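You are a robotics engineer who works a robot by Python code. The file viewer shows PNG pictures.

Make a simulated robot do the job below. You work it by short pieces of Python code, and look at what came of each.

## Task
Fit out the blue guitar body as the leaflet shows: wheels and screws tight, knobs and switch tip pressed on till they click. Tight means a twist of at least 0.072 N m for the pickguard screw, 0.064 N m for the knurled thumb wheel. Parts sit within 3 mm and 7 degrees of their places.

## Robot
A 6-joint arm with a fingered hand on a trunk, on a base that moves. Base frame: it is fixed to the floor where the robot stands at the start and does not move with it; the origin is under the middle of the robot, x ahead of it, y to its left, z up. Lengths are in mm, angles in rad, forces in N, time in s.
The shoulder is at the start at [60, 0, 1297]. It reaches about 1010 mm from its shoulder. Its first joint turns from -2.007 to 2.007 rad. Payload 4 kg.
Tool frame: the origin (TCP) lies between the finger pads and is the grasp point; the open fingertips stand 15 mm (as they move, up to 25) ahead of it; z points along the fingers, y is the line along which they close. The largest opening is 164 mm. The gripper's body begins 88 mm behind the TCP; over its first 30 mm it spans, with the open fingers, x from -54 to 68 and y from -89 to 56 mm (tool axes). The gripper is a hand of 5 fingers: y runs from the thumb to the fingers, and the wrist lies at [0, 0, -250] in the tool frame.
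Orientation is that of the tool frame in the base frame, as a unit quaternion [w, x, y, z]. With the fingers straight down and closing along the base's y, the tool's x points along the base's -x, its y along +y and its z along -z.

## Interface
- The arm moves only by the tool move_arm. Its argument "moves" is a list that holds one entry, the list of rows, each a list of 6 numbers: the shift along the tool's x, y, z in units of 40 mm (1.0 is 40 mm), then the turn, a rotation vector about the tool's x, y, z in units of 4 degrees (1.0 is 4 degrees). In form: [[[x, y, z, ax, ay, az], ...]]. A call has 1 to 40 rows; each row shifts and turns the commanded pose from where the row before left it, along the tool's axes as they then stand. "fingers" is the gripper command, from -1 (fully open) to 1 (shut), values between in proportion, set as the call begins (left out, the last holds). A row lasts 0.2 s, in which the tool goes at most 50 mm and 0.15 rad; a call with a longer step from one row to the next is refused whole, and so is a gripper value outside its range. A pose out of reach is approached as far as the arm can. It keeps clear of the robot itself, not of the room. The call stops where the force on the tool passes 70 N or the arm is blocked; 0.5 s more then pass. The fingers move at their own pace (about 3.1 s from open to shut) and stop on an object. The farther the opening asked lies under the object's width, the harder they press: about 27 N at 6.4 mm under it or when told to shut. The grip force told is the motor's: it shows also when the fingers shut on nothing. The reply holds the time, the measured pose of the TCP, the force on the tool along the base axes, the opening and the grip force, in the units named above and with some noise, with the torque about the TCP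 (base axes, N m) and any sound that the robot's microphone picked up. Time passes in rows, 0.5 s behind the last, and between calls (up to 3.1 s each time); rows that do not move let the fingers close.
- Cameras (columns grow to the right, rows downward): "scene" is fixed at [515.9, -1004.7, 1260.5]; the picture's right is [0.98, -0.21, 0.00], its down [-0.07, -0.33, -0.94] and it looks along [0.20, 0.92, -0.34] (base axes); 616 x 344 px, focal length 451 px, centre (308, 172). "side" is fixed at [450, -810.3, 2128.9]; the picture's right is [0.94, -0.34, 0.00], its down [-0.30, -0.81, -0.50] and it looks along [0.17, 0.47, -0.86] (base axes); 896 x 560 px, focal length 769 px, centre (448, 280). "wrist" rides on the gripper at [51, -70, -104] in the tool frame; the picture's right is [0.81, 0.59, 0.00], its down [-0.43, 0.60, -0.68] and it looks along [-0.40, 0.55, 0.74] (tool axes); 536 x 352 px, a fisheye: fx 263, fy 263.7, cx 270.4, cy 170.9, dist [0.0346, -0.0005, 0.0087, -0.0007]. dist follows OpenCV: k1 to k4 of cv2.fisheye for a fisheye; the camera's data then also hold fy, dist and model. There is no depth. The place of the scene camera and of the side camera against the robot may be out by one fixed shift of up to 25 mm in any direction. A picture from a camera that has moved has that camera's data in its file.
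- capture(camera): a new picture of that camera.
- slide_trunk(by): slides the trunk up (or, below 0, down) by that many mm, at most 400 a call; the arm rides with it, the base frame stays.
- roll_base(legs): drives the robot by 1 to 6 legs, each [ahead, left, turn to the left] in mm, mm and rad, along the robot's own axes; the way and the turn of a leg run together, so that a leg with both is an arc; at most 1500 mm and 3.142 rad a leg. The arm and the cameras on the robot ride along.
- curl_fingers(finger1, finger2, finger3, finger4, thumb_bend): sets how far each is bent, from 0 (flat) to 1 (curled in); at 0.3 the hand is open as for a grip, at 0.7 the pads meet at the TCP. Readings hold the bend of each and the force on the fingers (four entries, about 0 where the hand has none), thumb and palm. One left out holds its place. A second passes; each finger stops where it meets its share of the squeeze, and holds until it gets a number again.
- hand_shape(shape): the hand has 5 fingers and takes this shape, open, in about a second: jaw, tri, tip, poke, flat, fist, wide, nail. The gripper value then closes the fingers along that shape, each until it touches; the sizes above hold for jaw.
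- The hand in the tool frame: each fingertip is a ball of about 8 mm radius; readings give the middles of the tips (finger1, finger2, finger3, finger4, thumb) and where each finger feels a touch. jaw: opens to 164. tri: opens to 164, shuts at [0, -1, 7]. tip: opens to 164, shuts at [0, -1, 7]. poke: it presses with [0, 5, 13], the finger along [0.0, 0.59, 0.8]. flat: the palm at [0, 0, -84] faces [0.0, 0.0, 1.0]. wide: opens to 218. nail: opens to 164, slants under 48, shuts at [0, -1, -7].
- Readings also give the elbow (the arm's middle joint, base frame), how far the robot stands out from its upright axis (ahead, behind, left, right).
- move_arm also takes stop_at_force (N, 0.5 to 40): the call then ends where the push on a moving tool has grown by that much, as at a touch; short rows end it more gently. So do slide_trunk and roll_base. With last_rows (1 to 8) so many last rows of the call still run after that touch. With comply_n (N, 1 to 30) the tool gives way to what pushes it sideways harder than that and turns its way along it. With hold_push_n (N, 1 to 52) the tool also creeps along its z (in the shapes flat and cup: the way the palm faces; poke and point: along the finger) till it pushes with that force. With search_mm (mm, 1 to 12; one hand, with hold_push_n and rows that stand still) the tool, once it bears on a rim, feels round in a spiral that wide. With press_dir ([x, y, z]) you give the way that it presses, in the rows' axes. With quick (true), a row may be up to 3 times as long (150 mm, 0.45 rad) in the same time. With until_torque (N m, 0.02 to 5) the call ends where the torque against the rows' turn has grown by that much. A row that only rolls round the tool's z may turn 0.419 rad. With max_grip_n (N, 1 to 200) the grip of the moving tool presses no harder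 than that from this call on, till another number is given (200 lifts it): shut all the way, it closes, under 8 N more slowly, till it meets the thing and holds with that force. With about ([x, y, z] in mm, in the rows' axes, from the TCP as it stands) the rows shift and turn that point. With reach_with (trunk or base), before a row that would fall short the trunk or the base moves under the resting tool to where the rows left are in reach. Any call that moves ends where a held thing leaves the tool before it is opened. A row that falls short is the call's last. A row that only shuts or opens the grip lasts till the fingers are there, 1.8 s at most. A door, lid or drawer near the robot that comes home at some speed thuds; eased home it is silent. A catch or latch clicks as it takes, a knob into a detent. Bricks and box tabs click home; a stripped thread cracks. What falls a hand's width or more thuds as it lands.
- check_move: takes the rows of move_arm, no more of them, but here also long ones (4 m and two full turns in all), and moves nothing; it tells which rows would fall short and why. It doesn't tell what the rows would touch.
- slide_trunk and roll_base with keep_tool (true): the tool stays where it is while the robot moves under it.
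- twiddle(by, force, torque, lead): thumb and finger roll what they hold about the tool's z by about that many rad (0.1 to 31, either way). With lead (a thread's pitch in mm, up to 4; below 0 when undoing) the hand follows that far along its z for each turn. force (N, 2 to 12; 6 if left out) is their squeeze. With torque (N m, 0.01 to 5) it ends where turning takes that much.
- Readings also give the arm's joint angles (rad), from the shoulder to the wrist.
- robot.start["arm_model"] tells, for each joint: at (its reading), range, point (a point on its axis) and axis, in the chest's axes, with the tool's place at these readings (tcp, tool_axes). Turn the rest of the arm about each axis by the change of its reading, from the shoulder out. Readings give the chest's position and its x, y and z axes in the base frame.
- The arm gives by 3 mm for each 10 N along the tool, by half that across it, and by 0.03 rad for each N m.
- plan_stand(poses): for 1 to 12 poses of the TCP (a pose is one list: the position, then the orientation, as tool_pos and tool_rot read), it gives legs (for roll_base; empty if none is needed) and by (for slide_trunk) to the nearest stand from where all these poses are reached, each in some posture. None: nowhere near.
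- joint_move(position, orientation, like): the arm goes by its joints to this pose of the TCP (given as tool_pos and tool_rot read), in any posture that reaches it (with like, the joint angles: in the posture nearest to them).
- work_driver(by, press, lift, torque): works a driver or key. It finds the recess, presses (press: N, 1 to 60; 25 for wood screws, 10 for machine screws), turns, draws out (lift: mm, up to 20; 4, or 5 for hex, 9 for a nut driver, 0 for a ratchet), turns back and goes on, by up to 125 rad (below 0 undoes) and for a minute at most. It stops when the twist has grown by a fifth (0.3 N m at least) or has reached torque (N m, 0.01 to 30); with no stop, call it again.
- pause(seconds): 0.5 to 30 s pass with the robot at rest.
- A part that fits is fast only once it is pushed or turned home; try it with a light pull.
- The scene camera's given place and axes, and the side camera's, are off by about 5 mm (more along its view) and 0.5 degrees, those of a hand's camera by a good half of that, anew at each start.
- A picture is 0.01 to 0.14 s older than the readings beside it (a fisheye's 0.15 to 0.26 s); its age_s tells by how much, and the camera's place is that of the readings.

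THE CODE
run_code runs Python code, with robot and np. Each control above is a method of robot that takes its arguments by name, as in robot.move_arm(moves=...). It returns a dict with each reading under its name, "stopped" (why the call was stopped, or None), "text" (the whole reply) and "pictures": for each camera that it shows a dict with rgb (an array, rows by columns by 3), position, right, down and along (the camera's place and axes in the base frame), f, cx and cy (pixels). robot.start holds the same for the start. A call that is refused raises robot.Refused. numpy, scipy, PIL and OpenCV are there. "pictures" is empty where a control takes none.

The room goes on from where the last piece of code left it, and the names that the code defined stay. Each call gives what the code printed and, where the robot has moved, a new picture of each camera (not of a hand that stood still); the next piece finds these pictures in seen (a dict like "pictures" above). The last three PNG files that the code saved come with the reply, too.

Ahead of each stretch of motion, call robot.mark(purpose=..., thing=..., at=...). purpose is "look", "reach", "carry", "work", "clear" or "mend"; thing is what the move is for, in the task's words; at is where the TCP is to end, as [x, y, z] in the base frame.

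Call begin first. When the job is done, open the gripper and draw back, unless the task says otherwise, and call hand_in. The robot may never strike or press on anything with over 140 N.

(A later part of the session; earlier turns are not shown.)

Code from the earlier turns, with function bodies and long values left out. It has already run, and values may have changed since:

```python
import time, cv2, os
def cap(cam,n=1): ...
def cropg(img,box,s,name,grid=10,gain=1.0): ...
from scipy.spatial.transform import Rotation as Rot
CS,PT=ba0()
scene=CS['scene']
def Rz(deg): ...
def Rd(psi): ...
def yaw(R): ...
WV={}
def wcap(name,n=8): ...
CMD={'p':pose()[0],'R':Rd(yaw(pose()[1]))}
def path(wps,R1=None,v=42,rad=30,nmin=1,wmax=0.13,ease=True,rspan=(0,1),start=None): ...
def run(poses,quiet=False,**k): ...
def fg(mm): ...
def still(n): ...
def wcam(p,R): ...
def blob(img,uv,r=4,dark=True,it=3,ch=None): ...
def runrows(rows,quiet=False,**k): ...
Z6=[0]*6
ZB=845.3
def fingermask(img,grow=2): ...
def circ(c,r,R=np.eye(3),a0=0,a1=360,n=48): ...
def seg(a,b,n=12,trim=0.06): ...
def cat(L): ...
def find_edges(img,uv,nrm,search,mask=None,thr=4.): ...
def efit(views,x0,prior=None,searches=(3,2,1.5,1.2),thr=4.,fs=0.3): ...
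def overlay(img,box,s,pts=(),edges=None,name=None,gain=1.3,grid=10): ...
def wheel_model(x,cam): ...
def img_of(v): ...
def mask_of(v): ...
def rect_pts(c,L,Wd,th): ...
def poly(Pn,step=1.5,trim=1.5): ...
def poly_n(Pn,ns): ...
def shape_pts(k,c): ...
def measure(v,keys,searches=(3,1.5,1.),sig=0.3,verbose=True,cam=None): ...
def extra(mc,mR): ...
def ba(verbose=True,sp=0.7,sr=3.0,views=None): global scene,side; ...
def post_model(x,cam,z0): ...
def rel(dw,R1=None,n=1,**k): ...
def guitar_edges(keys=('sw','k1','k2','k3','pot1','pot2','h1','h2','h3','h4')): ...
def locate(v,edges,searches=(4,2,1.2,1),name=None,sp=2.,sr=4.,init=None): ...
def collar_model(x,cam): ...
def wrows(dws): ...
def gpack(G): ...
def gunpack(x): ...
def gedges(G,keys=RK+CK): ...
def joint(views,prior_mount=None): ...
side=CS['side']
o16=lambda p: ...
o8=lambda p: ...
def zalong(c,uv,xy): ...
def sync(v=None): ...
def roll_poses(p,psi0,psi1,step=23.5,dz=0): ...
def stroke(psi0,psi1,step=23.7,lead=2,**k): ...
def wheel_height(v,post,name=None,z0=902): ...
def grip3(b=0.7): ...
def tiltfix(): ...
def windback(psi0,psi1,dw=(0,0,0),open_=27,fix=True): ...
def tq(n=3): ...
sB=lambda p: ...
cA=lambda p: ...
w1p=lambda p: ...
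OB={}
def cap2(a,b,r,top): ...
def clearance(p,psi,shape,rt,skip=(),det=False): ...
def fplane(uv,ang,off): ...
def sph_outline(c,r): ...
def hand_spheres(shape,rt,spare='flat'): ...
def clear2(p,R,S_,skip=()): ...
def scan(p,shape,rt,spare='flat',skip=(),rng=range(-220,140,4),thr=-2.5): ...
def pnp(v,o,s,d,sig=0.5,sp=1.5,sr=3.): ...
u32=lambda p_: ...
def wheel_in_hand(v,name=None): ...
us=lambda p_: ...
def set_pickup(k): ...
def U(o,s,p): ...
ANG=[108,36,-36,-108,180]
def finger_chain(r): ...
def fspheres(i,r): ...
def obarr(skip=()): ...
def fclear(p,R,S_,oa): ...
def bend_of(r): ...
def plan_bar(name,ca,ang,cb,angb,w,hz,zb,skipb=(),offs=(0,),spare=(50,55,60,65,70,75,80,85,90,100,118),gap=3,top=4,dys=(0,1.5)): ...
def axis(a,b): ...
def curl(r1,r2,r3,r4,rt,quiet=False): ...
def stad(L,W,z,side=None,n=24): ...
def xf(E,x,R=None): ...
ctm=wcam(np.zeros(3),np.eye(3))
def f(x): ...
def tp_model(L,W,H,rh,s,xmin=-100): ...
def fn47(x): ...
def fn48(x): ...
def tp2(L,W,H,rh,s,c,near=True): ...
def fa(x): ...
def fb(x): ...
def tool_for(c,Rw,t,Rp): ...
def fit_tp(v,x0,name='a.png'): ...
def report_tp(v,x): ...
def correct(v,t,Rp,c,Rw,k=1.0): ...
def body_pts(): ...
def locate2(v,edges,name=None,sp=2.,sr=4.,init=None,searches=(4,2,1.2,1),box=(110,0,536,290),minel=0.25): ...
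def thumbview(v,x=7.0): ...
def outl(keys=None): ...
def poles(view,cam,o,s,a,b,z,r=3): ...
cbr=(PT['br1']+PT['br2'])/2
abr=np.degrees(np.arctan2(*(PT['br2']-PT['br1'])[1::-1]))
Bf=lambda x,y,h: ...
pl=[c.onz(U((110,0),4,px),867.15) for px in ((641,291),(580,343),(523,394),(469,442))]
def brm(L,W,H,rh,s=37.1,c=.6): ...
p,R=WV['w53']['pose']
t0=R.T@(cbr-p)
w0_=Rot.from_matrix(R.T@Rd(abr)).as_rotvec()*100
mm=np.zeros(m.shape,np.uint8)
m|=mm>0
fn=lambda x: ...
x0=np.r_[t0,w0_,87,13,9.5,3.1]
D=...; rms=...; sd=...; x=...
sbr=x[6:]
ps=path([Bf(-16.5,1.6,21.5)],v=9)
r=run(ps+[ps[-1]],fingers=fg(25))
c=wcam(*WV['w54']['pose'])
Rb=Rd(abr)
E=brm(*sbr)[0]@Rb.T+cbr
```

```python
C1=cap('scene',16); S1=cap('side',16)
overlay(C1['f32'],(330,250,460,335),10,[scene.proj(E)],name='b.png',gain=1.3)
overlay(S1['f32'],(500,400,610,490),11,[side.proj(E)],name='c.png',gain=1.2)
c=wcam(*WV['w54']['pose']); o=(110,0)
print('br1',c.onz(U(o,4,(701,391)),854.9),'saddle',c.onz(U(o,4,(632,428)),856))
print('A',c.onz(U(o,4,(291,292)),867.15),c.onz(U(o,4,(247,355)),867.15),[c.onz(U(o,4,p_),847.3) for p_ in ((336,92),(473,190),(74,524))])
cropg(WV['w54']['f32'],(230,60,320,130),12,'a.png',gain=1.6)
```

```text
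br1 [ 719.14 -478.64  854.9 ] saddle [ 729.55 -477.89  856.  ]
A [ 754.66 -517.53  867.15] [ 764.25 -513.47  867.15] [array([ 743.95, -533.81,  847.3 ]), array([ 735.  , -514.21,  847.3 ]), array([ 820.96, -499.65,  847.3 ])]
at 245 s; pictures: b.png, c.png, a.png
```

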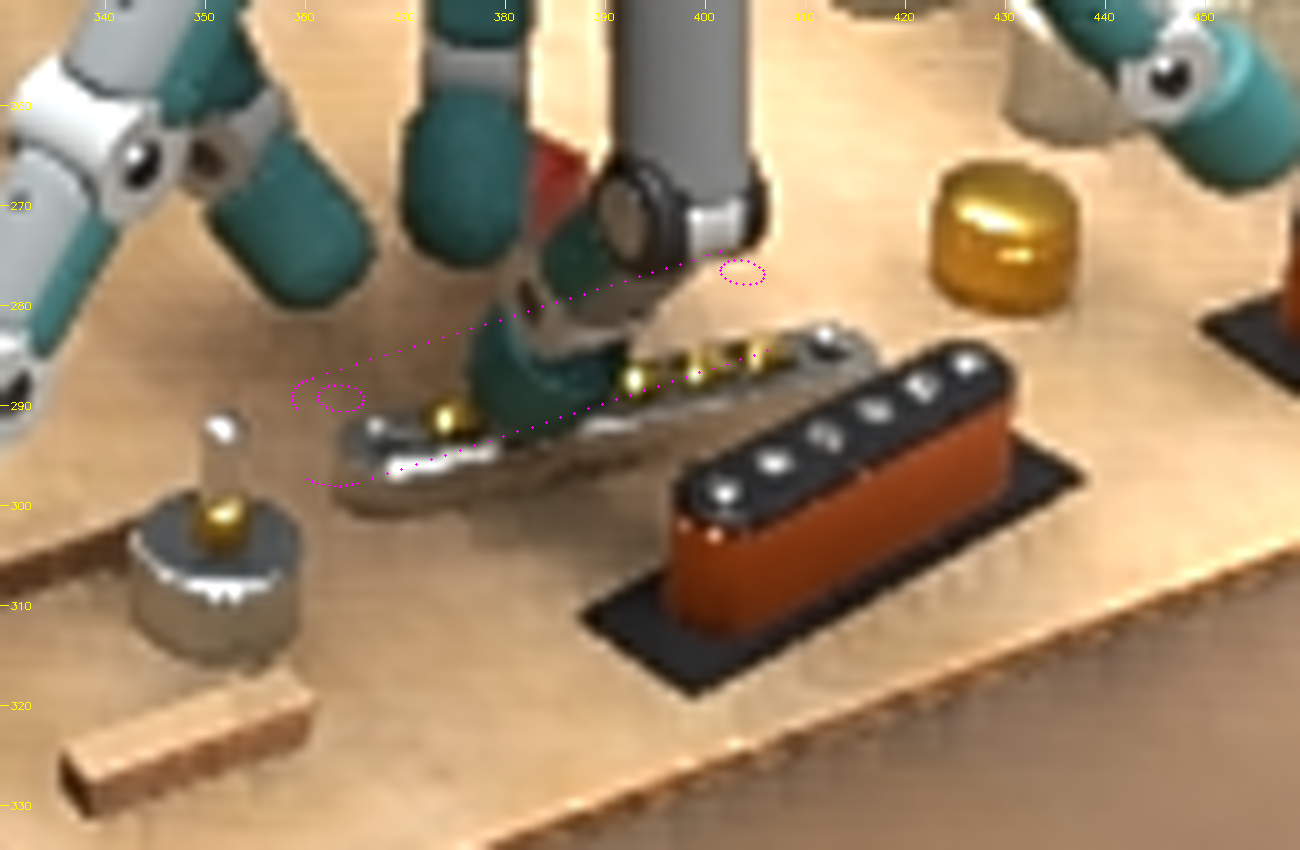

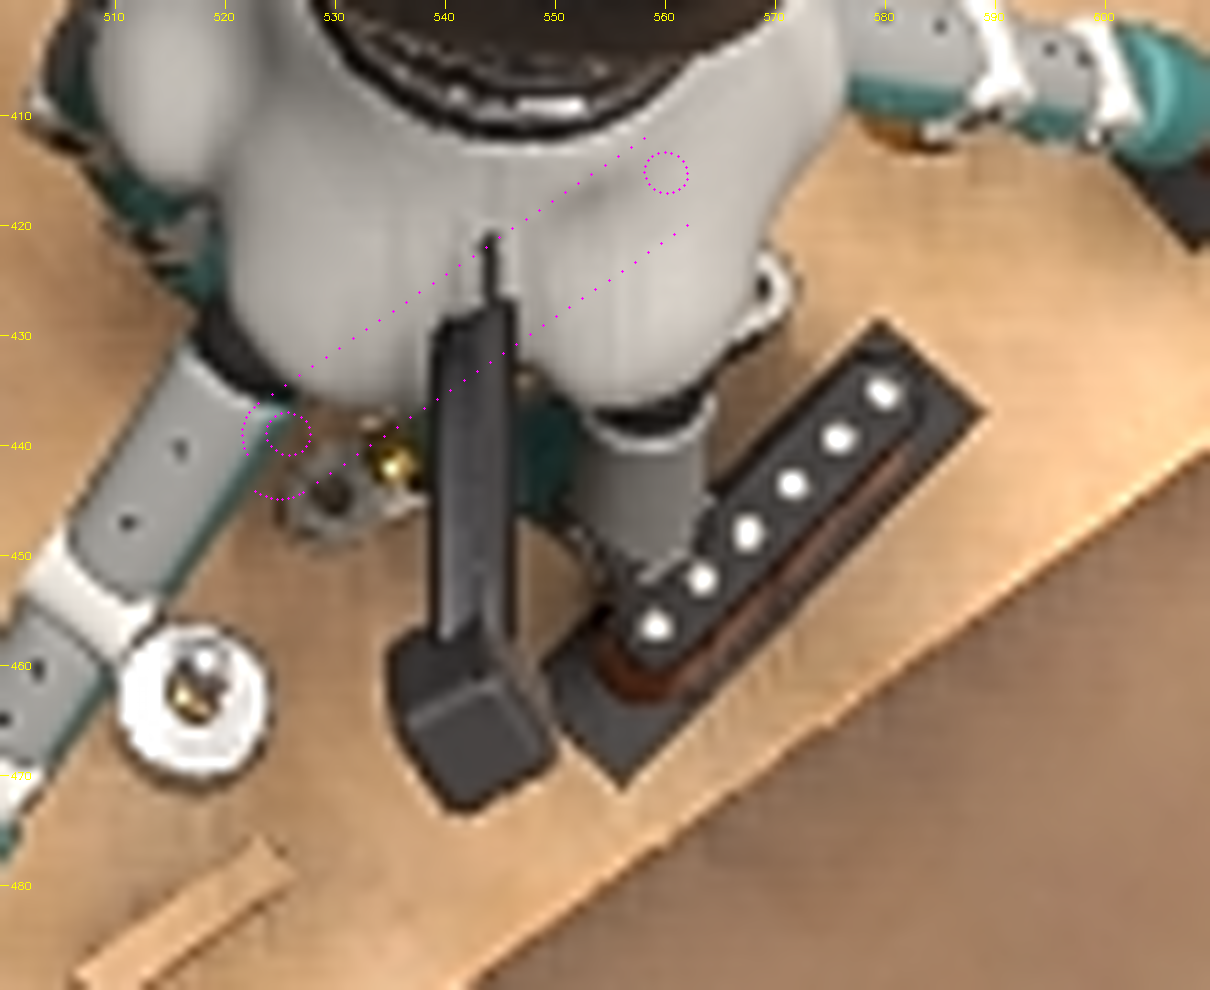

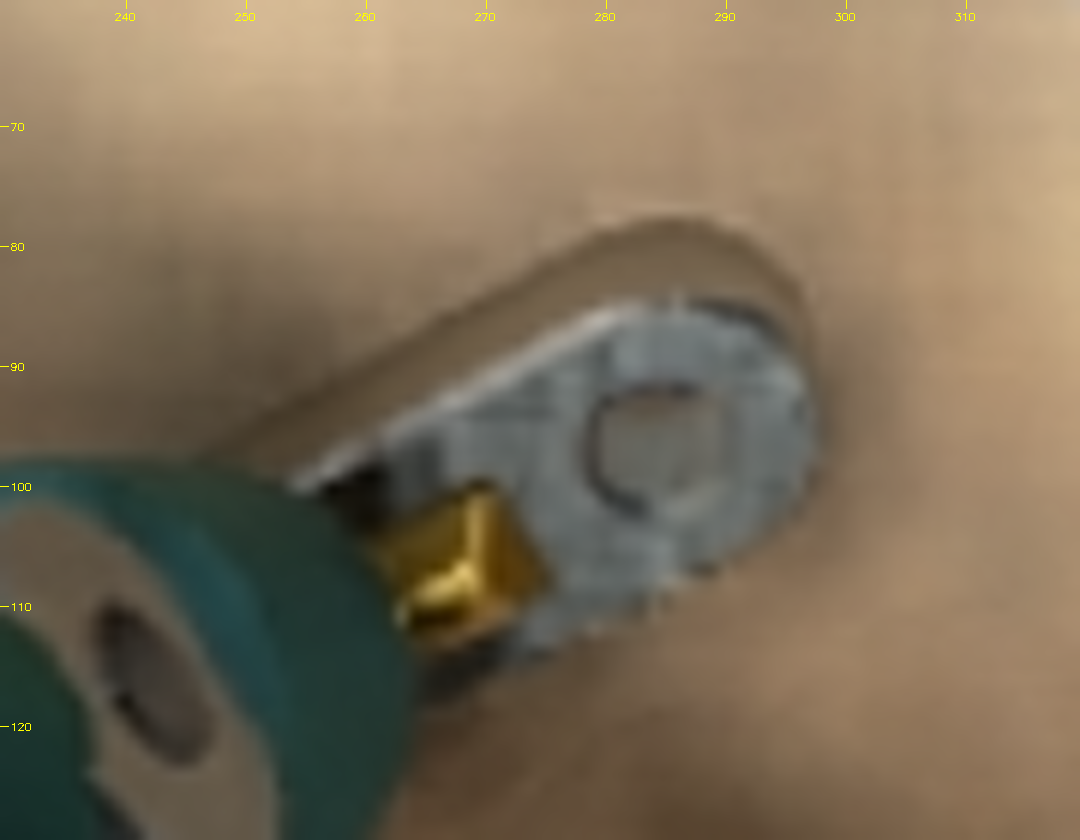

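```python
os_=(500,400)
b1s=side.onz(U(os_,11,(331,496)),854.9); b2s=side.onz(U(os_,11,(769,288)),854.9); print(b1s,b2s,scene.onz(U((330,250),10,(826,345)),854.9))
PT['br1']=np.array([719.2,-479.2,854.9]); d=b2s-b1s; PT['br2']=PT['br1']+d/np.linalg.norm(d)*74.3
PT['pA1']=side.onz(blob(S1['f32'],U(os_,11,(656,626)),2.6,dark=False),867.15); PT['pA2']=side.onz(blob(S1['f32'],U(os_,11,(882,392)),2.6,dark=False),867.15); print(PT['pA1'],PT['pA2']); set_pickup('A')
cbr,abr=axis('br1','br2'); print(cbr,abr)
OB['bridge']=[cap2(PT['br1'],PT['br2'],7,859)]
oa=obarr(('bridge',)); out=[]
for off in range(-22,6,2):
    for dps in range(-8,9,2):
        R=Rd(abr+dps); p=np.r_[cbr[:2],ZB+7.5+7]+Rz(abr)@[off,2.2,0]
        cl=[fclear(p,R,fspheres(i,20.),oa) for i in (4,1,2)]
        sp=[min(fclear(p,R,fspheres(i,r_),oa) for r_ in (118,112,106,101)) for i in (0,3)]
        out.append((min(cl+sp)[0],off,dps,cl,sp))
for o in sorted(out,key=lambda o:-o[0])[:12]: print(o)
```

```text
[ 719.36 -480.46  854.9 ] [ 796.21 -473.29  854.9 ] [ 793.1  -471.94  854.9 ]
[ 754.77 -519.12  867.15] [ 802.11 -497.85  867.15]
[ 756.19 -475.75  854.9 ] 5.328336080622275
(6.4, -22, -4, [(6.4, 'pickA'), (34.6, 'potN'), (13.7, 'switch')], [(7.6, 'rails'), (8.4, 'pickA')])
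(5.4, -22, -6, [(7.4, 'pickA'), (35.3, 'potN'), (14.4, 'switch')], [(5.4, 'rails'), (8.4, 'pickA')])
(5.4, -22, -2, [(5.4, 'pickA'), (33.9, 'potN'), (13.1, 'switch')], [(10.0, 'rails'), (8.8, 'pickA')])
(4.7, -20, -4, [(4.7, 'pickA'), (36.0, 'potN'), (13.4, 'switch')], [(6.8, 'rails'), (10.1, 'pickA')])
(4.4, -22, 0, [(4.4, 'pickA'), (33.1, 'potN'), (12.7, 'switch')], [(12.7, 'rails'), (9.5, 'pickA')])
(4.4, -20, -6, [(5.8, 'pickA'), (35.9, 'switch'), (14.2, 'switch')], [(4.4, 'rails'), (10.0, 'pickA')])
(3.7, -20, -2, [(3.7, 'pickA'), (35.2, 'potN'), (12.8, 'switch')], [(9.4, 'rails'), (10.6, 'pickA')])
(3.7, -18, -6, [(4.2, 'pickA'), (34.2, 'switch'), (14.0, 'switch')], [(3.7, 'rails'), (11.7, 'pickA')])
(3.6, -22, -8, [(8.5, 'pickA'), (36.0, 'potN'), (15.2, 'switch')], [(3.6, 'rails'), (8.6, 'pickA')])
(3.4, -22, 2, [(3.4, 'pickA'), (32.3, 'potN'), (12.3, 'switch')], [(12.4, 'rails'), (10.2, 'pickA')])
(3.2, -18, -4, [(3.2, 'pickA'), (35.1, 'switch'), (13.2, 'switch')], [(6.2, 'rails'), (11.9, 'pickA')])
(2.8, -20, 0, [(2.8, 'pickA'), (34.4, 'potN'), (12.2, 'switch')], [(12.2, 'rails'), (11.3, 'pickA')])
at 245 s; pictures: none, as the robot has not moved
```

```python
Bf=lambda x,y,h:np.r_[cbr[:2],ZB+h+7]+Rz(abr)@[x,y,0]
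robot.mark(purpose='reach',thing='bridge',at=list(Bf(-19,2.2,7.5)))
ps=path([CMD['p']+[0,-1,4],Bf(-19,2.0,25.5),Bf(-19,2.0,18)],Rd(abr-3.5),v=6,rad=4,rspan=(.1,.7)); r=run(ps+[ps[-1]],stop_at_force=3)
wcap('w55'); c=wcam(*WV['w55']['pose'])
Rb=Rd(abr); E=brm(*sbr)[0]@Rb.T+cbr
overlay(WV['w55']['f32'],(150,30,370,210),6,[c.proj(E),c.proj(outl(['switch','pickA','potN']))],name='a.png',gain=1.4)
```

```text
{'t': 246.6, 'tool_pos': [736.6, -474.4, 869.8], 'tool_rot': [-0.003, -0.017, 1.0, 0.002], 'wrist_force': [-0.7, 0.9, 0.8], 'wrist_torque': [0.0, -0.02, 0.02], 'finger_gap': 25.6, 'finger_force': 0.2, 'stopped': None}
   >> ["joints allow a turn about the tool's z of: [5.061, -0.873]"]
   err [-0.49  1.12 -0.5 ] [0.22 0.35 0.12] tips [[111.4, -35.6, -8.6], [13.0, 17.2, 6.7], [-11.6, 17.0, 6.7], [-112.5, -36.6, -11.0], [0.0, -20.4, 5.9]] ff [0.1, 0.0, 0.1, 0.0, 0.0, 0.1]
at 247 s; pictures: scene, wrist, side, a.png
```

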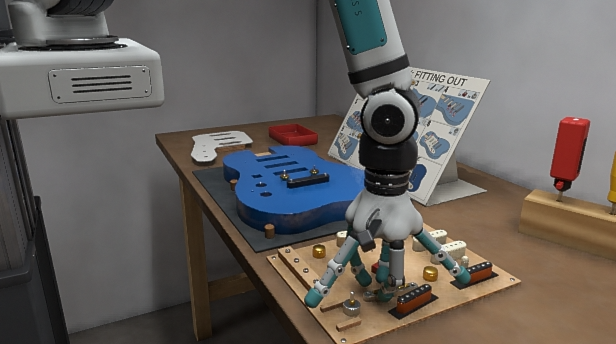

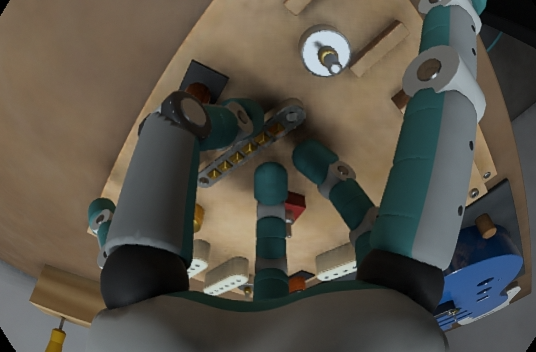

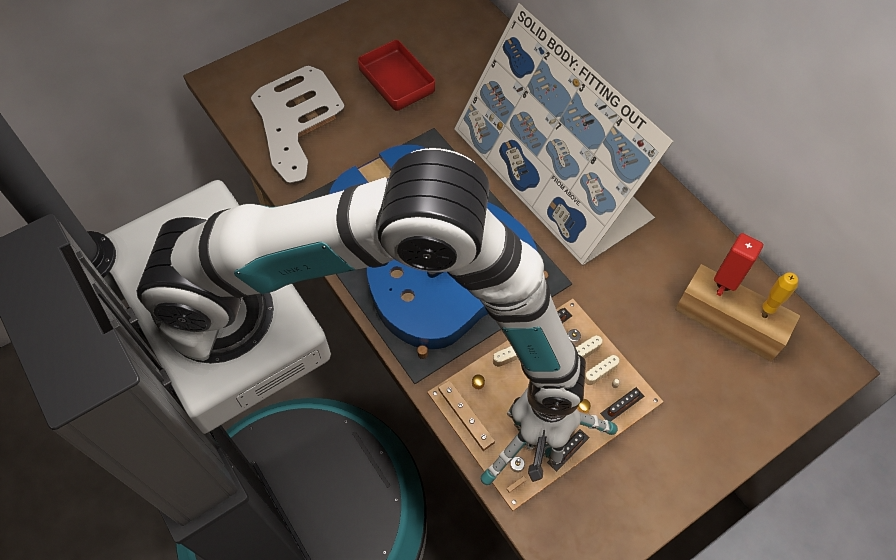

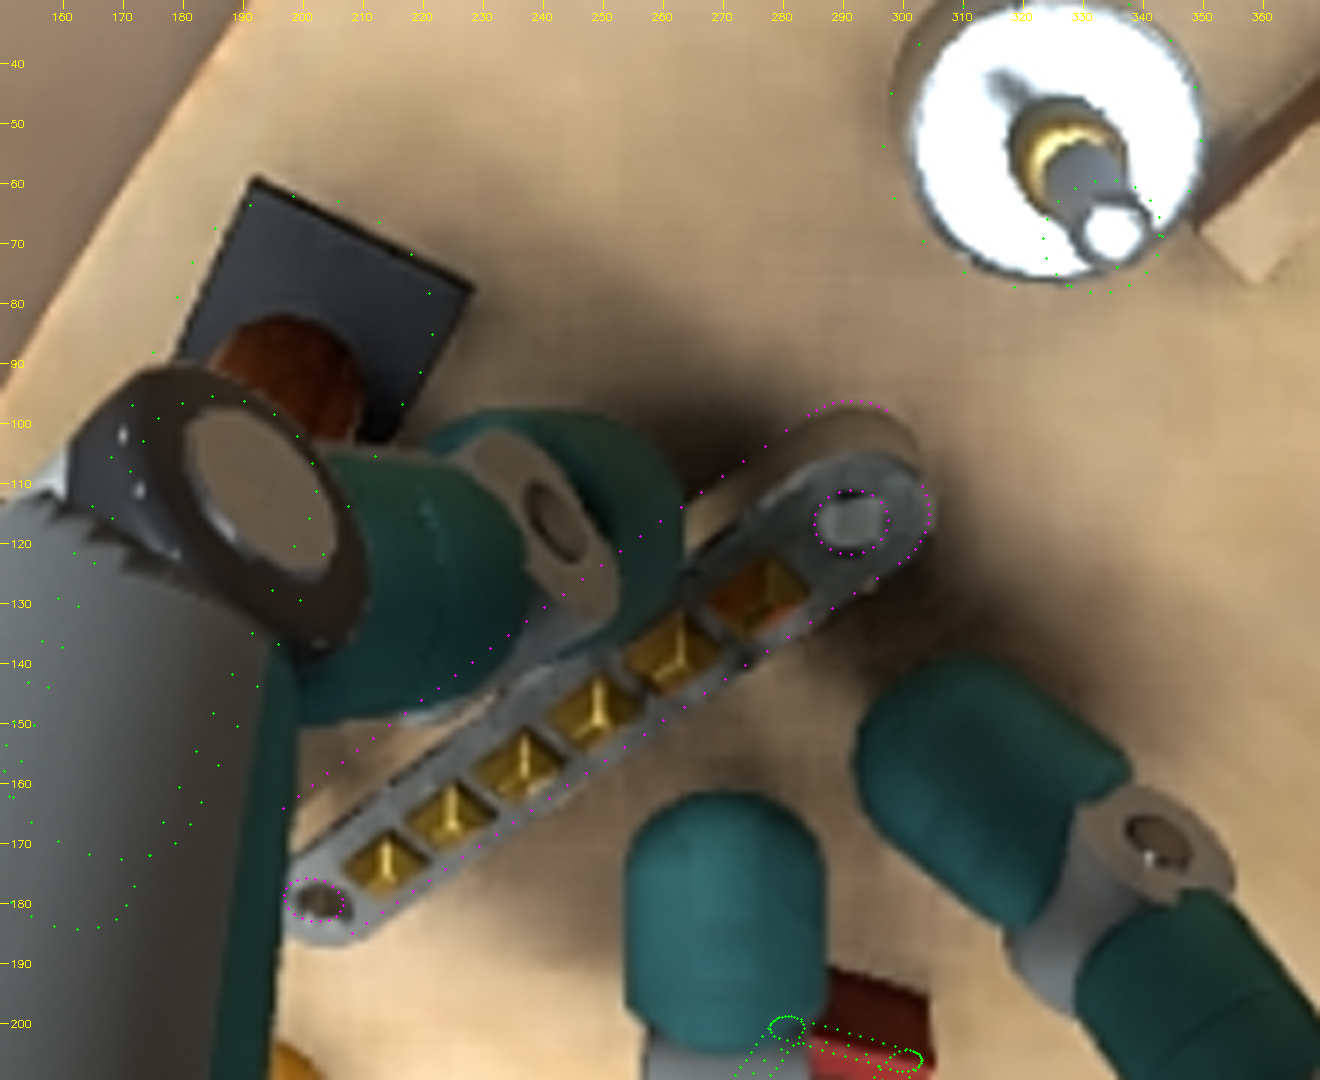

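```python
r=run(path([Bf(-19,2.0,9.5)],v=4)+path([Bf(-19,2.0,4.5)],v=1.3,ease=False,start=(Bf(-19,2.0,9.5),CMD['R'])),stop_at_force=4)
r=runrows([Z6]*3,fingers=1,max_grip_n=7,hold_push_n=4)
```

```text
{'t': 248.4, 'tool_pos': [736.6, -474.6, 861.8], 'tool_rot': [-0.003, -0.017, 1.0, 0.002], 'wrist_force': [0.3, -0.1, 1.4], 'wrist_torque': [-0.02, -0.02, 0.02], 'finger_gap': 25.6, 'finger_force': 0.0, 'stopped': "stopped in row 6: the force on the tool changed by as much as was asked; the commanded pose now lies on the row's line, as far along as the tool got"}
   >> ['touch: [-, -, -, -, [-3.3, -20.9, 16.1]]', "joints allow a turn about the tool's z of: [5.061, -0.873]", "stopped in row 6: the force on the tool changed by as much as was asked; the commanded pose now lies on the row's line, as far along as the tool got"]
   err [0. 0. 0.] [0.22 0.35 0.12] tips [[111.4, -35.6, -8.6], [13.0, 17.2, 6.7], [-11.7, 16.5, 5.6], [-112.5, -36.6, -11.0], [0.0, -20.4, 5.9]] ff [0.0, 0.0, 0.1, 0.0, 0.7, 0.0]
{'t': 249.7, 'tool_pos': [736.1, -476.3, 862.2], 'tool_rot': [-0.002, -0.017, 1.0, 0.001], 'wrist_force': [0.3, -1.0, 3.3], 'wrist_torque': [-0.05, -0.01, -0.01], 'finger_gap': 13.0, 'finger_force': 7.0, 'stopped': None}
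   >> ['mean force: [-0.18, -0.4, 3.98]', 'touch: [-, [6.2, 6.2, 6.4], [-7.5, 5.5, 7.0], -, [0.4, -11.4, 8.6]]', "joints allow a turn about the tool's z of: [5.061, -0.873]"]
   tips [[106.1, -34.4, -4.2], [7.4, 10.5, 6.3], [-7.3, 12.1, 6.2], [-107.4, -35.2, -5.8], [0.4, -14.1, 6.8]] ff [0.0, 3.5, 4.1, 0.1, 9.3, 0.1] tilt [0.11 0.23 0.12]
at 250 s; pictures: scene, wrist, side
```

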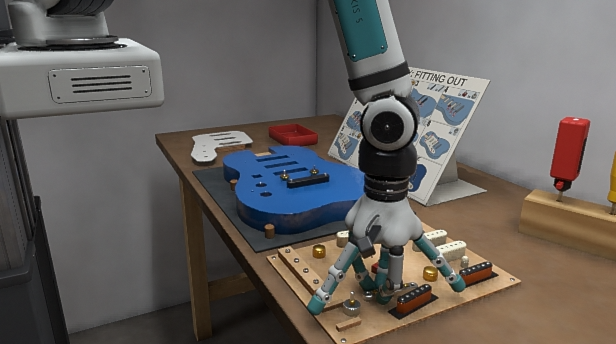

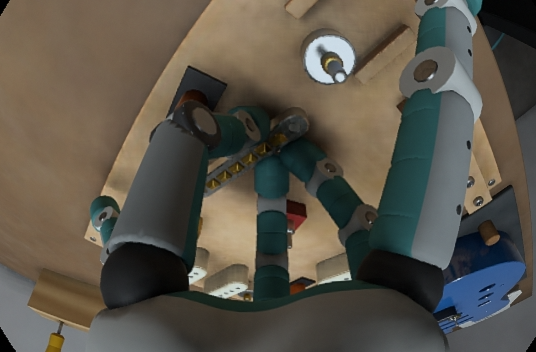

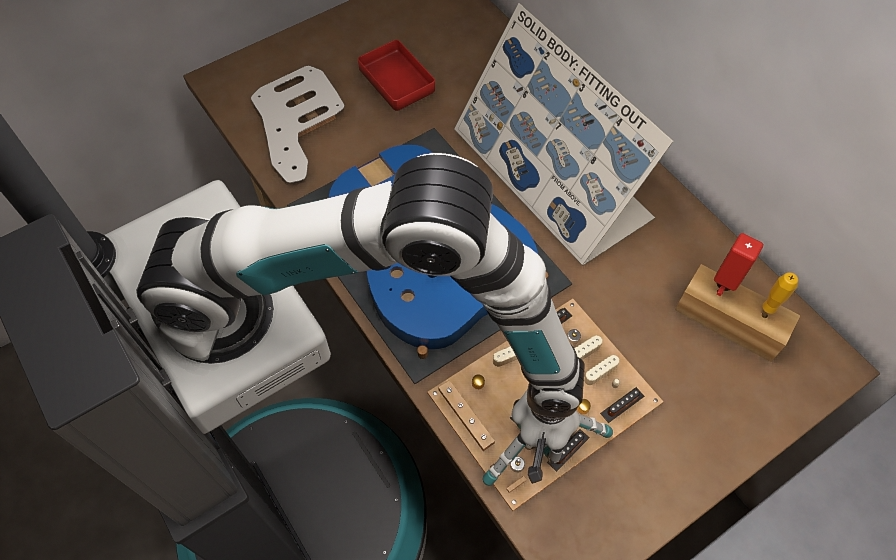

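```python
robot.mark(purpose='carry',thing='bridge',at=[682,-79,918])
r=run(path([CMD['p']+[0,0,13]],v=5))
wcap('w56'); cropg(WV['w56']['f32'],(170,70,350,220),7,'a.png',gain=1.6)
C1=cap('scene',10); cropg(C1['f32'],(330,250,460,335),10,'b.png',gain=1.3)
```

```text
{'t': 251.0, 'tool_pos': [737.7, -474.2, 874.0], 'tool_rot': [-0.003, -0.017, 1.0, 0.002], 'wrist_force': [0.5, -0.1, -0.1], 'wrist_torque': [0.02, 0.0, 0.01], 'finger_gap': 12.4, 'finger_force': 6.5, 'stopped': None}
   >> ['touch: [-, [6.9, 5.4, 10.8], [-5.0, 5.0, 9.2], -, [-0.2, -6.4, 8.7]]', "joints allow a turn about the tool's z of: [5.061, -0.873]"]
   err [ 1.6  2.1 -1.2] [0.22 0.35 0.12] tips [[99.3, -32.1, 0.9], [6.9, 9.1, 5.5], [-7.5, 9.1, 4.9], [-95.7, -31.1, 2.5], [0.5, -12.0, 5.4]] ff [0.1, 2.7, 2.3, 0.1, 3.1, 0.1]
at 251 s; pictures: scene, wrist, side, a.png, b.png
```

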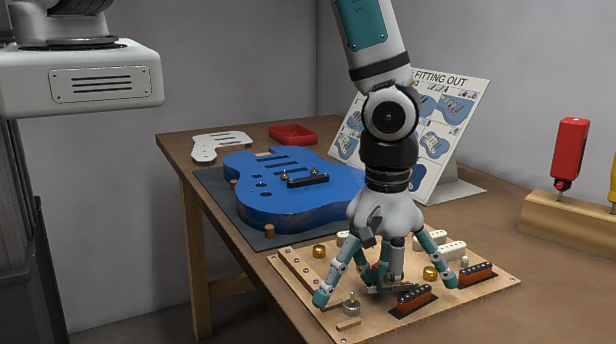

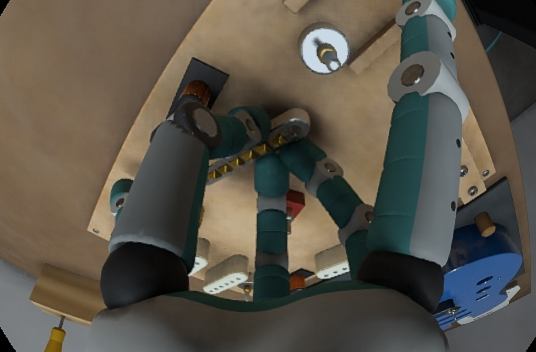

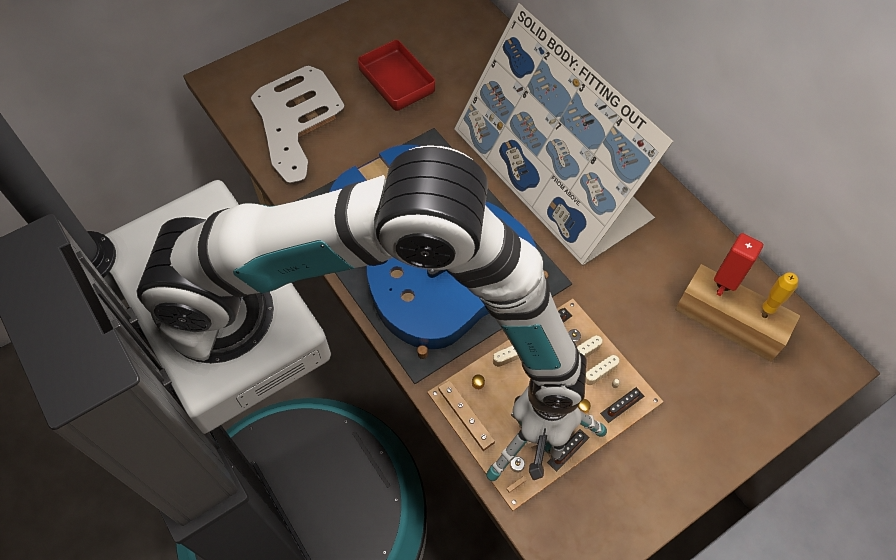

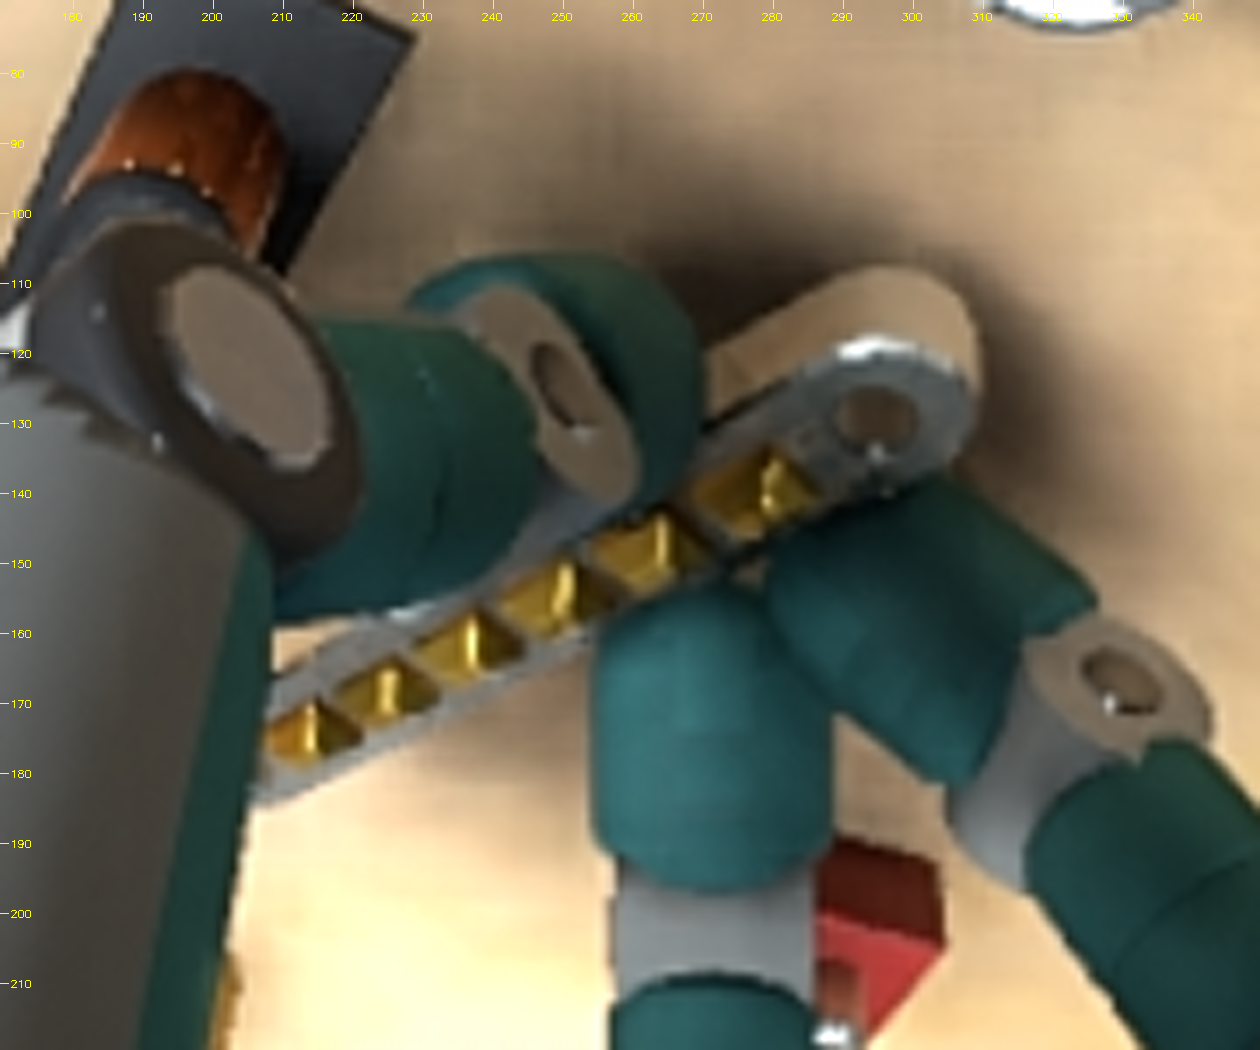

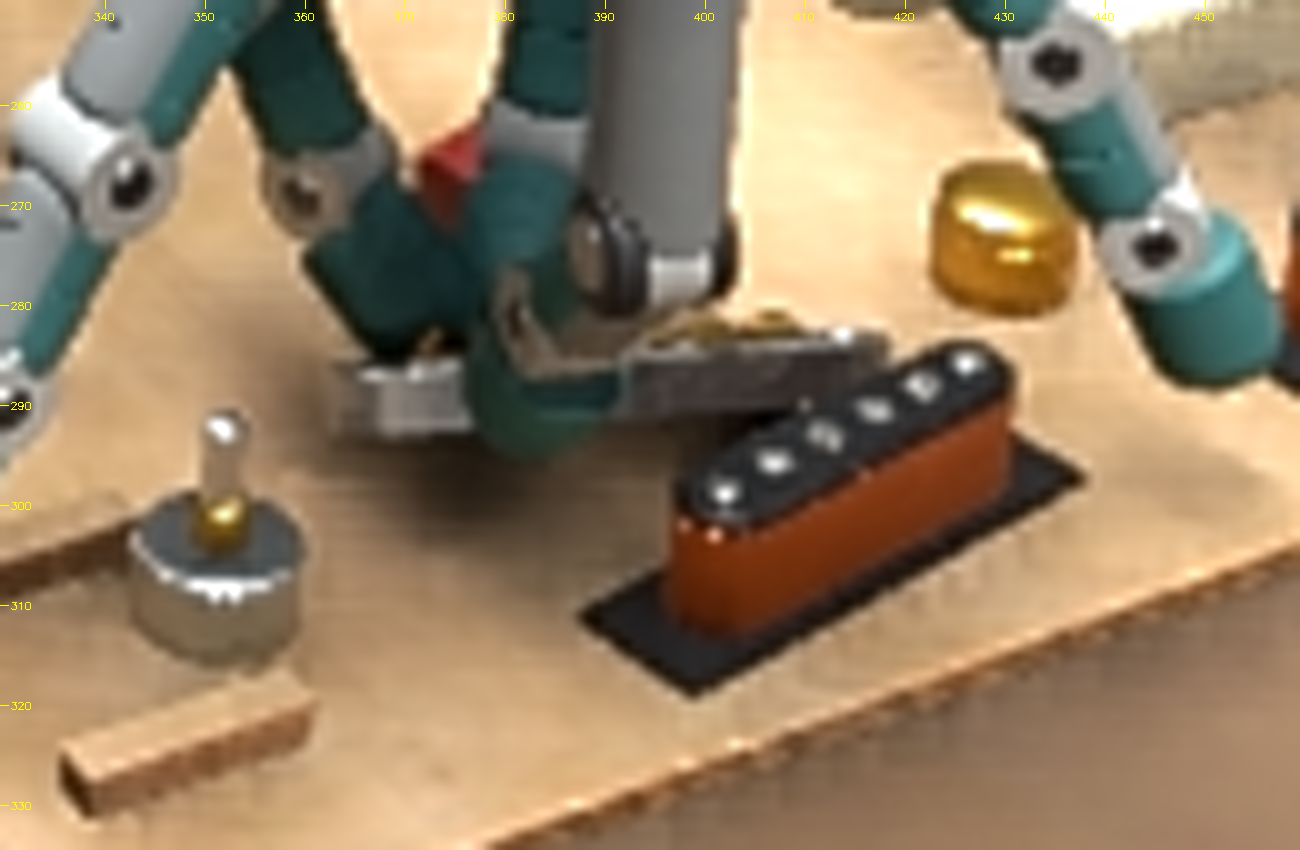

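```python
def nspheres(i,r):
    d=np.array([np.sin(np.radians(ANG[i])),np.cos(np.radians(ANG[i]))]); pts=[(r,-7,8.5),(r+20,-10.5,8.5),(r+40,-37,9.5),(48,-88,10)]; S_=[]
    for (r0,z0,a0),(r1,z1,a1) in zip(pts[:-1],pts[1:]):
        for t in np.linspace(0,1,5): S_.append([*(d*(r0+(r1-r0)*t)),z0+(z1-z0)*t,a0+(a1-a0)*t])
    return np.array(S_)
oa=obarr(('bridge',)); out=[]
NS=[nspheres(i,20.) for i in (4,1,2)]; SP=[np.vstack([fspheres(i,r_) for r_ in (119,112,105)]) for i in (0,3)]
BS=np.array([[x,-2,-5,7] for x in np.linspace(-38,38,9)])
for x in range(716,790,4):
    for y in range(-490,-420,4):
        for ps_ in range(-20,45,4):
            R=Rd(ps_); p=np.array([x,y,ZB+1.5])
            cl=[fclear(p,R,S_,oa) for S_ in NS+[BS]+SP]
            out.append((min(cl)[0],np.hypot(x-756,y+476)+abs(ps_-3)*.6,x,y,ps_,cl))
for o in sorted([o for o in out if o[0]>1.5],key=lambda o:o[1])[:10]: print(o)
print()
for o in sorted(out,key=lambda o:-o[0])[:6]: print(o)
```

```text
(3.3, np.float64(21.4), 748, -470, -16, [(3.3, 'pickA'), (13.6, 'switch'), (15.5, 'switch'), (3.9, 'pickA'), (3.6, 'strip'), (16.5, 'pickA')])
(1.8, np.float64(23.56552506059644), 744, -474, -16, [(3.7, 'pickA'), (18.9, 'switch'), (16.7, 'switch'), (2.1, 'pickA'), (1.8, 'rails'), (17.2, 'pickA')])
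(2.5, np.float64(24.620499351813308), 744, -466, -12, [(5.3, 'pickA'), (17.9, 'switch'), (7.2, 'switch'), (10.8, 'pickA'), (2.5, 'rails'), (10.5, 'pickA')])
(4.1, np.float64(24.816407864998737), 744, -470, -16, [(5.1, 'pickA'), (16.8, 'switch'), (13.3, 'switch'), (5.4, 'pickA'), (4.1, 'strip'), (14.3, 'pickA')])
(1.7, np.float64(25.0806130178211), 736, -482, -4, [(1.7, 'pickA'), (32.4, 'potN'), (11.3, 'switch'), (4.2, 'pickA'), (4.1, 'rails'), (11.4, 'pickA')])
(2.4, np.float64(25.1245154965971), 748, -462, -12, [(2.8, 'pickA'), (12.4, 'switch'), (5.9, 'switch'), (12.8, 'pickA'), (2.4, 'strip'), (12.2, 'pickA')])
(2.6, np.float64(25.883189157584592), 732, -478, 0, [(3.1, 'pickA'), (30.7, 'strip'), (2.6, 'switch'), (4.1, 'potN'), (7.4, 'rails'), (4.6, 'pickA')])
(2.9, np.float64(27.439088914585774), 744, -462, -12, [(6.4, 'pickA'), (15.9, 'switch'), (3.8, 'switch'), (14.4, 'pickA'), (2.9, 'strip'), (8.7, 'pickA')])
(3.3, np.float64(27.524515496597097), 740, -474, -16, [(6.1, 'pickA'), (22.2, 'switch'), (14.7, 'switch'), (3.6, 'pickA'), (3.3, 'rails'), (15.5, 'pickA')])
(3.8, np.float64(27.867962264113206), 740, -466, -12, [(7.5, 'pickA'), (21.4, 'switch'), (5.1, 'switch'), (12.4, 'pickA'), (3.8, 'rails'), (7.5, 'pickA')])

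(8.2, np.float64(39.4713376952364), 728, -474, -16, [(10.1, 'potN'), (32.5, 'switch'), (9.9, 'switch'), (8.2, 'pickA'), (11.2, 'rails'), (10.7, 'pickA')])
(7.6, np.float64(36.13863375370596), 732, -470, -16, [(13.0, 'potN'), (27.4, 'switch'), (7.6, 'switch'), (10.1, 'pickA'), (8.7, 'strip'), (8.8, 'pickA')])
(7.3, np.float64(37.071337695236394), 728, -474, -12, [(12.7, 'potN'), (35.6, 'switch'), (7.4, 'switch'), (8.7, 'rails'), (7.5, 'rails'), (7.3, 'pickA')])
(6.7, np.float64(32.2806130178211), 736, -470, -16, [(10.4, 'pickA'), (23.7, 'switch'), (9.3, 'switch'), (8.6, 'pickA'), (6.7, 'strip'), (10.4, 'pickA')])
(6.6, np.float64(35.48318915758459), 732, -474, -16, [(12.2, 'pickA'), (29.0, 'switch'), (11.0, 'switch'), (6.6, 'pickA'), (8.2, 'rails'), (12.3, 'pickA')])
(6.4, np.float64(41.8713376952364), 728, -474, -20, [(7.3, 'potN'), (29.5, 'switch'), (12.6, 'switch'), (6.4, 'pickA'), (9.1, 'strip'), (13.8, 'pickA')])
at 251 s; pictures: none, as the robot has not moved
```

```python
robot.mark(purpose='mend',thing='bridge',at=[711,-466.5,863])
ps=path([[736,-474.5,867],[711,-466.5,866],[711,-466.5,863.2]],Rd(-16),v=6,rad=4,rspan=(.1,.85))
r=run(ps,stop_at_force=4)
r=run(still(2),fingers=fg(26))
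wcap('w57'); cropg(WV['w57']['f32'],(170,70,350,220),7,'a.png',gain=1.6)
```

```text
{'t': 252.3, 'tool_pos': [736.1, -472.7, 871.8], 'tool_rot': [-0.002, 0.007, 1.0, 0.004], 'wrist_force': [-0.2, 3.6, 13.9], 'wrist_torque': [0.13, 0.02, 0.0], 'finger_gap': 2.5, 'finger_force': 3.7, 'stopped': "stopped in row 4: the force on the tool changed by as much as was asked; the commanded pose now lies on the row's line, as far along as the tool got"}
   >> ['touch: [-, [6.3, 3.5, 14.3], [-5.2, 3.4, 13.7], -, -]', "joints allow a turn about the tool's z of: [5.061, -0.873]", "stopped in row 4: the force on the tool changed by as much as was asked; the commanded pose now lies on the row's line, as far along as the tool got"]
   err [0. 0. 0.] [ 0.45  0.24 -2.63] tips [[111.2, -35.6, -9.9], [6.7, 6.4, 7.6], [-4.9, 4.8, 7.9], [-112.8, -35.9, -9.5], [-0.4, -11.7, 5.5]] ff [0.0, 9.5, 11.4, 0.0, 0.0, 0.0]
{'t': 254.1, 'tool_pos': [735.1, -474.5, 871.0], 'tool_rot': [-0.002, 0.007, 1.0, 0.004], 'wrist_force': [-0.6, 0.0, -0.3], 'wrist_torque': [0.01, -0.02, 0.01], 'finger_gap': 25.9, 'finger_force': 0.0, 'stopped': None}
   >> ['mean force: [-0.09, -0.08, 0.15]', "joints allow a turn about the tool's z of: [5.061, -0.873]"]
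   err [-1.  -1.8 -0.8] [ 0.45  0.24 -2.63] tips [[109.6, -35.2, -5.9], [12.3, 17.4, 7.3], [-11.4, 17.5, 6.1], [-110.3, -34.5, -8.4], [-0.3, -21.3, 6.9]] ff [0.0, 0.0, 0.0, 0.1, 0.0, 0.0]
at 254 s; pictures: scene, wrist, side, a.png
```

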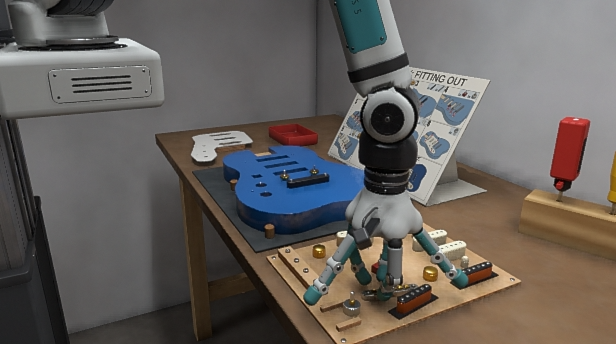

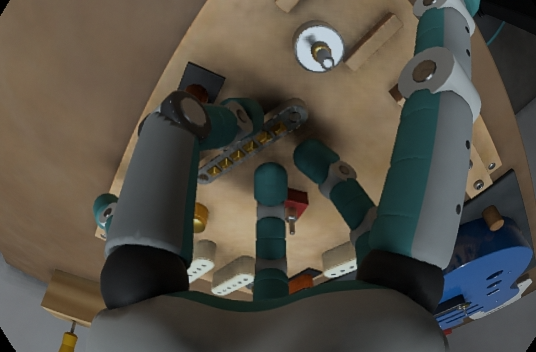

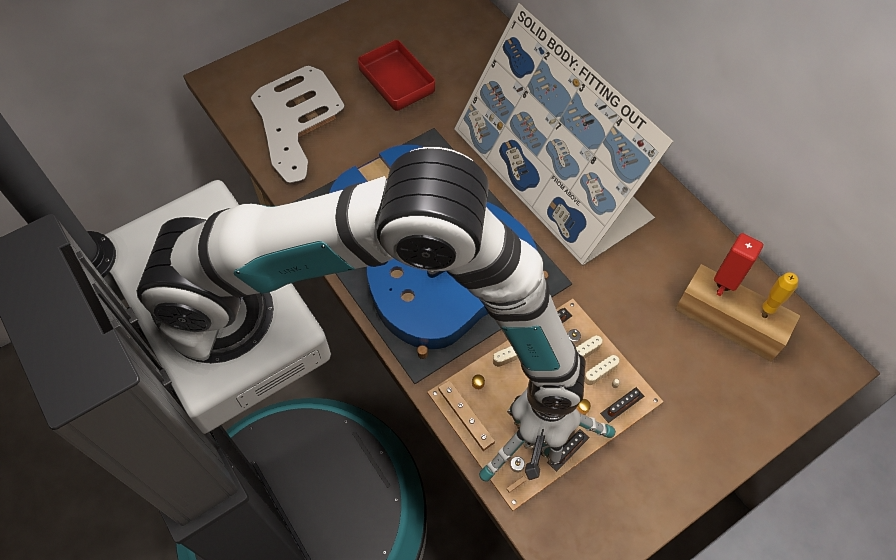

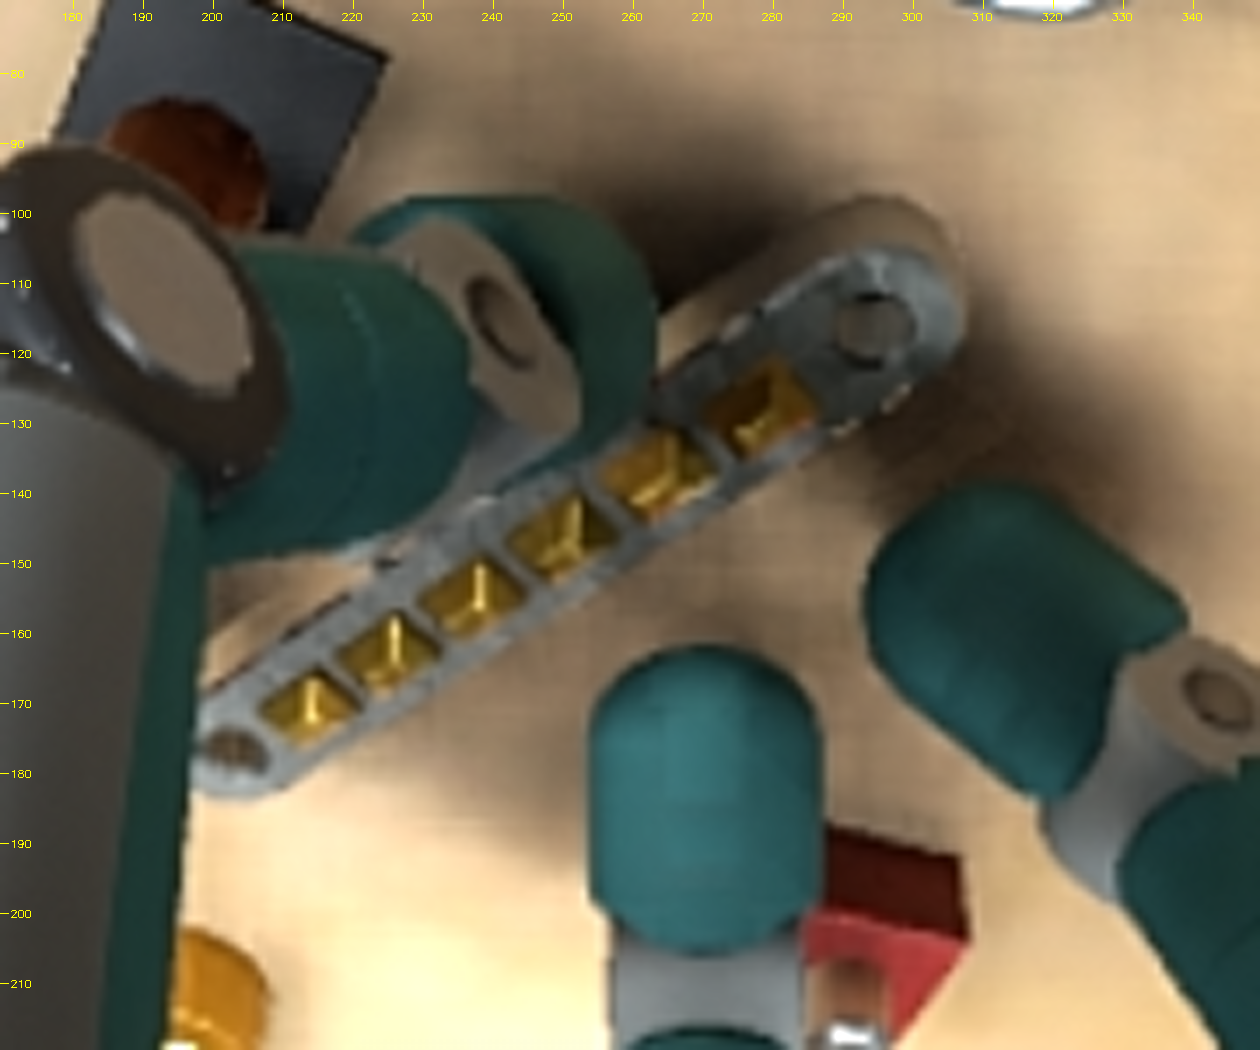

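```python
c=wcam(*WV['w57']['pose']); PT['br1']=c.onz(U((170,70),7,(877,328)),854.9); PT['br2']=c.onz(U((170,70),7,(235,750)),854.9); print(PT['br1'],PT['br2'],np.linalg.norm(PT['br1']-PT['br2']))
cbr,abr=axis('br1','br2'); print(cbr,abr)
oa=obarr(('bridge',)); out=[]
for off in range(-26,10,2):
    for dps in range(-12,13,2):
        R=Rd(abr+dps); p=np.r_[cbr[:2],ZB+1.5]+Rz(abr)@[off,2.2,0]
        cl=[fclear(p,R,S_,oa) for S_ in NS+SP]
        out.append((min(cl)[0],off,dps,cl))
for o in sorted(out,key=lambda o:-o[0])[:8]: print(o)
```

```text
[ 716.3  -476.79  854.9 ] [ 790.07 -475.66  854.9 ] 73.78684357476752
[ 753.18 -476.23  854.9 ] 0.8740323062638085
(6.6, -26, -12, [(12.5, 'potN'), (35.0, 'potN'), (7.3, 'switch'), (7.6, 'rails'), (6.6, 'pickA')])
(5.7, -24, -12, [(11.5, 'pickA'), (35.5, 'switch'), (7.4, 'switch'), (5.7, 'rails'), (7.3, 'pickA')])
(4.8, -26, -10, [(12.0, 'pickA'), (34.4, 'potN'), (5.8, 'switch'), (6.5, 'rails'), (4.8, 'pickA')])
(4.6, -24, -10, [(10.3, 'pickA'), (35.5, 'potN'), (6.3, 'switch'), (4.6, 'rails'), (5.5, 'pickA')])
(3.9, -24, -8, [(9.2, 'pickA'), (34.6, 'strip'), (4.7, 'switch'), (4.0, 'rails'), (3.9, 'pickA')])
(3.9, -22, -12, [(9.9, 'pickA'), (33.7, 'switch'), (7.7, 'switch'), (3.9, 'rails'), (8.1, 'pickA')])
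(3.1, -26, -8, [(10.8, 'pickA'), (32.7, 'strip'), (3.9, 'switch'), (5.9, 'rails'), (3.1, 'pickA')])
(2.7, -24, -6, [(8.0, 'pickA'), (33.0, 'strip'), (2.9, 'switch'), (4.0, 'rails'), (2.7, 'pickA')])
at 254 s; pictures: none, as the robot has not moved
```

```python
sync(); CMD['R']=Rd(-0.8)
r=run(path([[735.0,-474.6,862.6]],v=3.5),stop_at_force=4)
if not r['stopped']:
    r=run(still(2),fingers=1,max_grip_n=5)
    ps=path([[711,-466.5,863.0]],Rd(-16),v=6); r=run(ps,stop_at_force=6)
    r=run(still(2),fingers=fg(26),max_grip_n=200)
wcap('w58'); cropg(WV['w58']['f32'],(170,70,350,220),7,'a.png',gain=1.6)
```

```text
{'t': 255.8, 'tool_pos': [735.5, -474.3, 861.3], 'tool_rot': [-0.003, 0.007, 1.0, 0.004], 'wrist_force': [0.7, 0.0, 0.5], 'wrist_torque': [0.01, -0.03, 0.01], 'finger_gap': 27.3, 'finger_force': 0.0, 'stopped': "stopped in row 5: the force on the tool changed by as much as was asked; the commanded pose now lies on the row's line, as far along as the tool got"}
   >> ["joints allow a turn about the tool's z of: [5.061, -0.873]", "stopped in row 5: the force on the tool changed by as much as was asked; the commanded pose now lies on the row's line, as far along as the tool got"]
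   err [0. 0. 0.] [ 0.46  0.34 -0.  ] tips [[109.6, -35.2, -5.9], [12.3, 17.4, 7.3], [-11.4, 17.5, 6.1], [-110.3, -34.5, -8.4], [-0.4, -20.5, 6.1]] ff [0.0, 0.0, 0.0, 0.0, 0.3, 0.1]
at 256 s; pictures: scene, wrist, side, a.png
```

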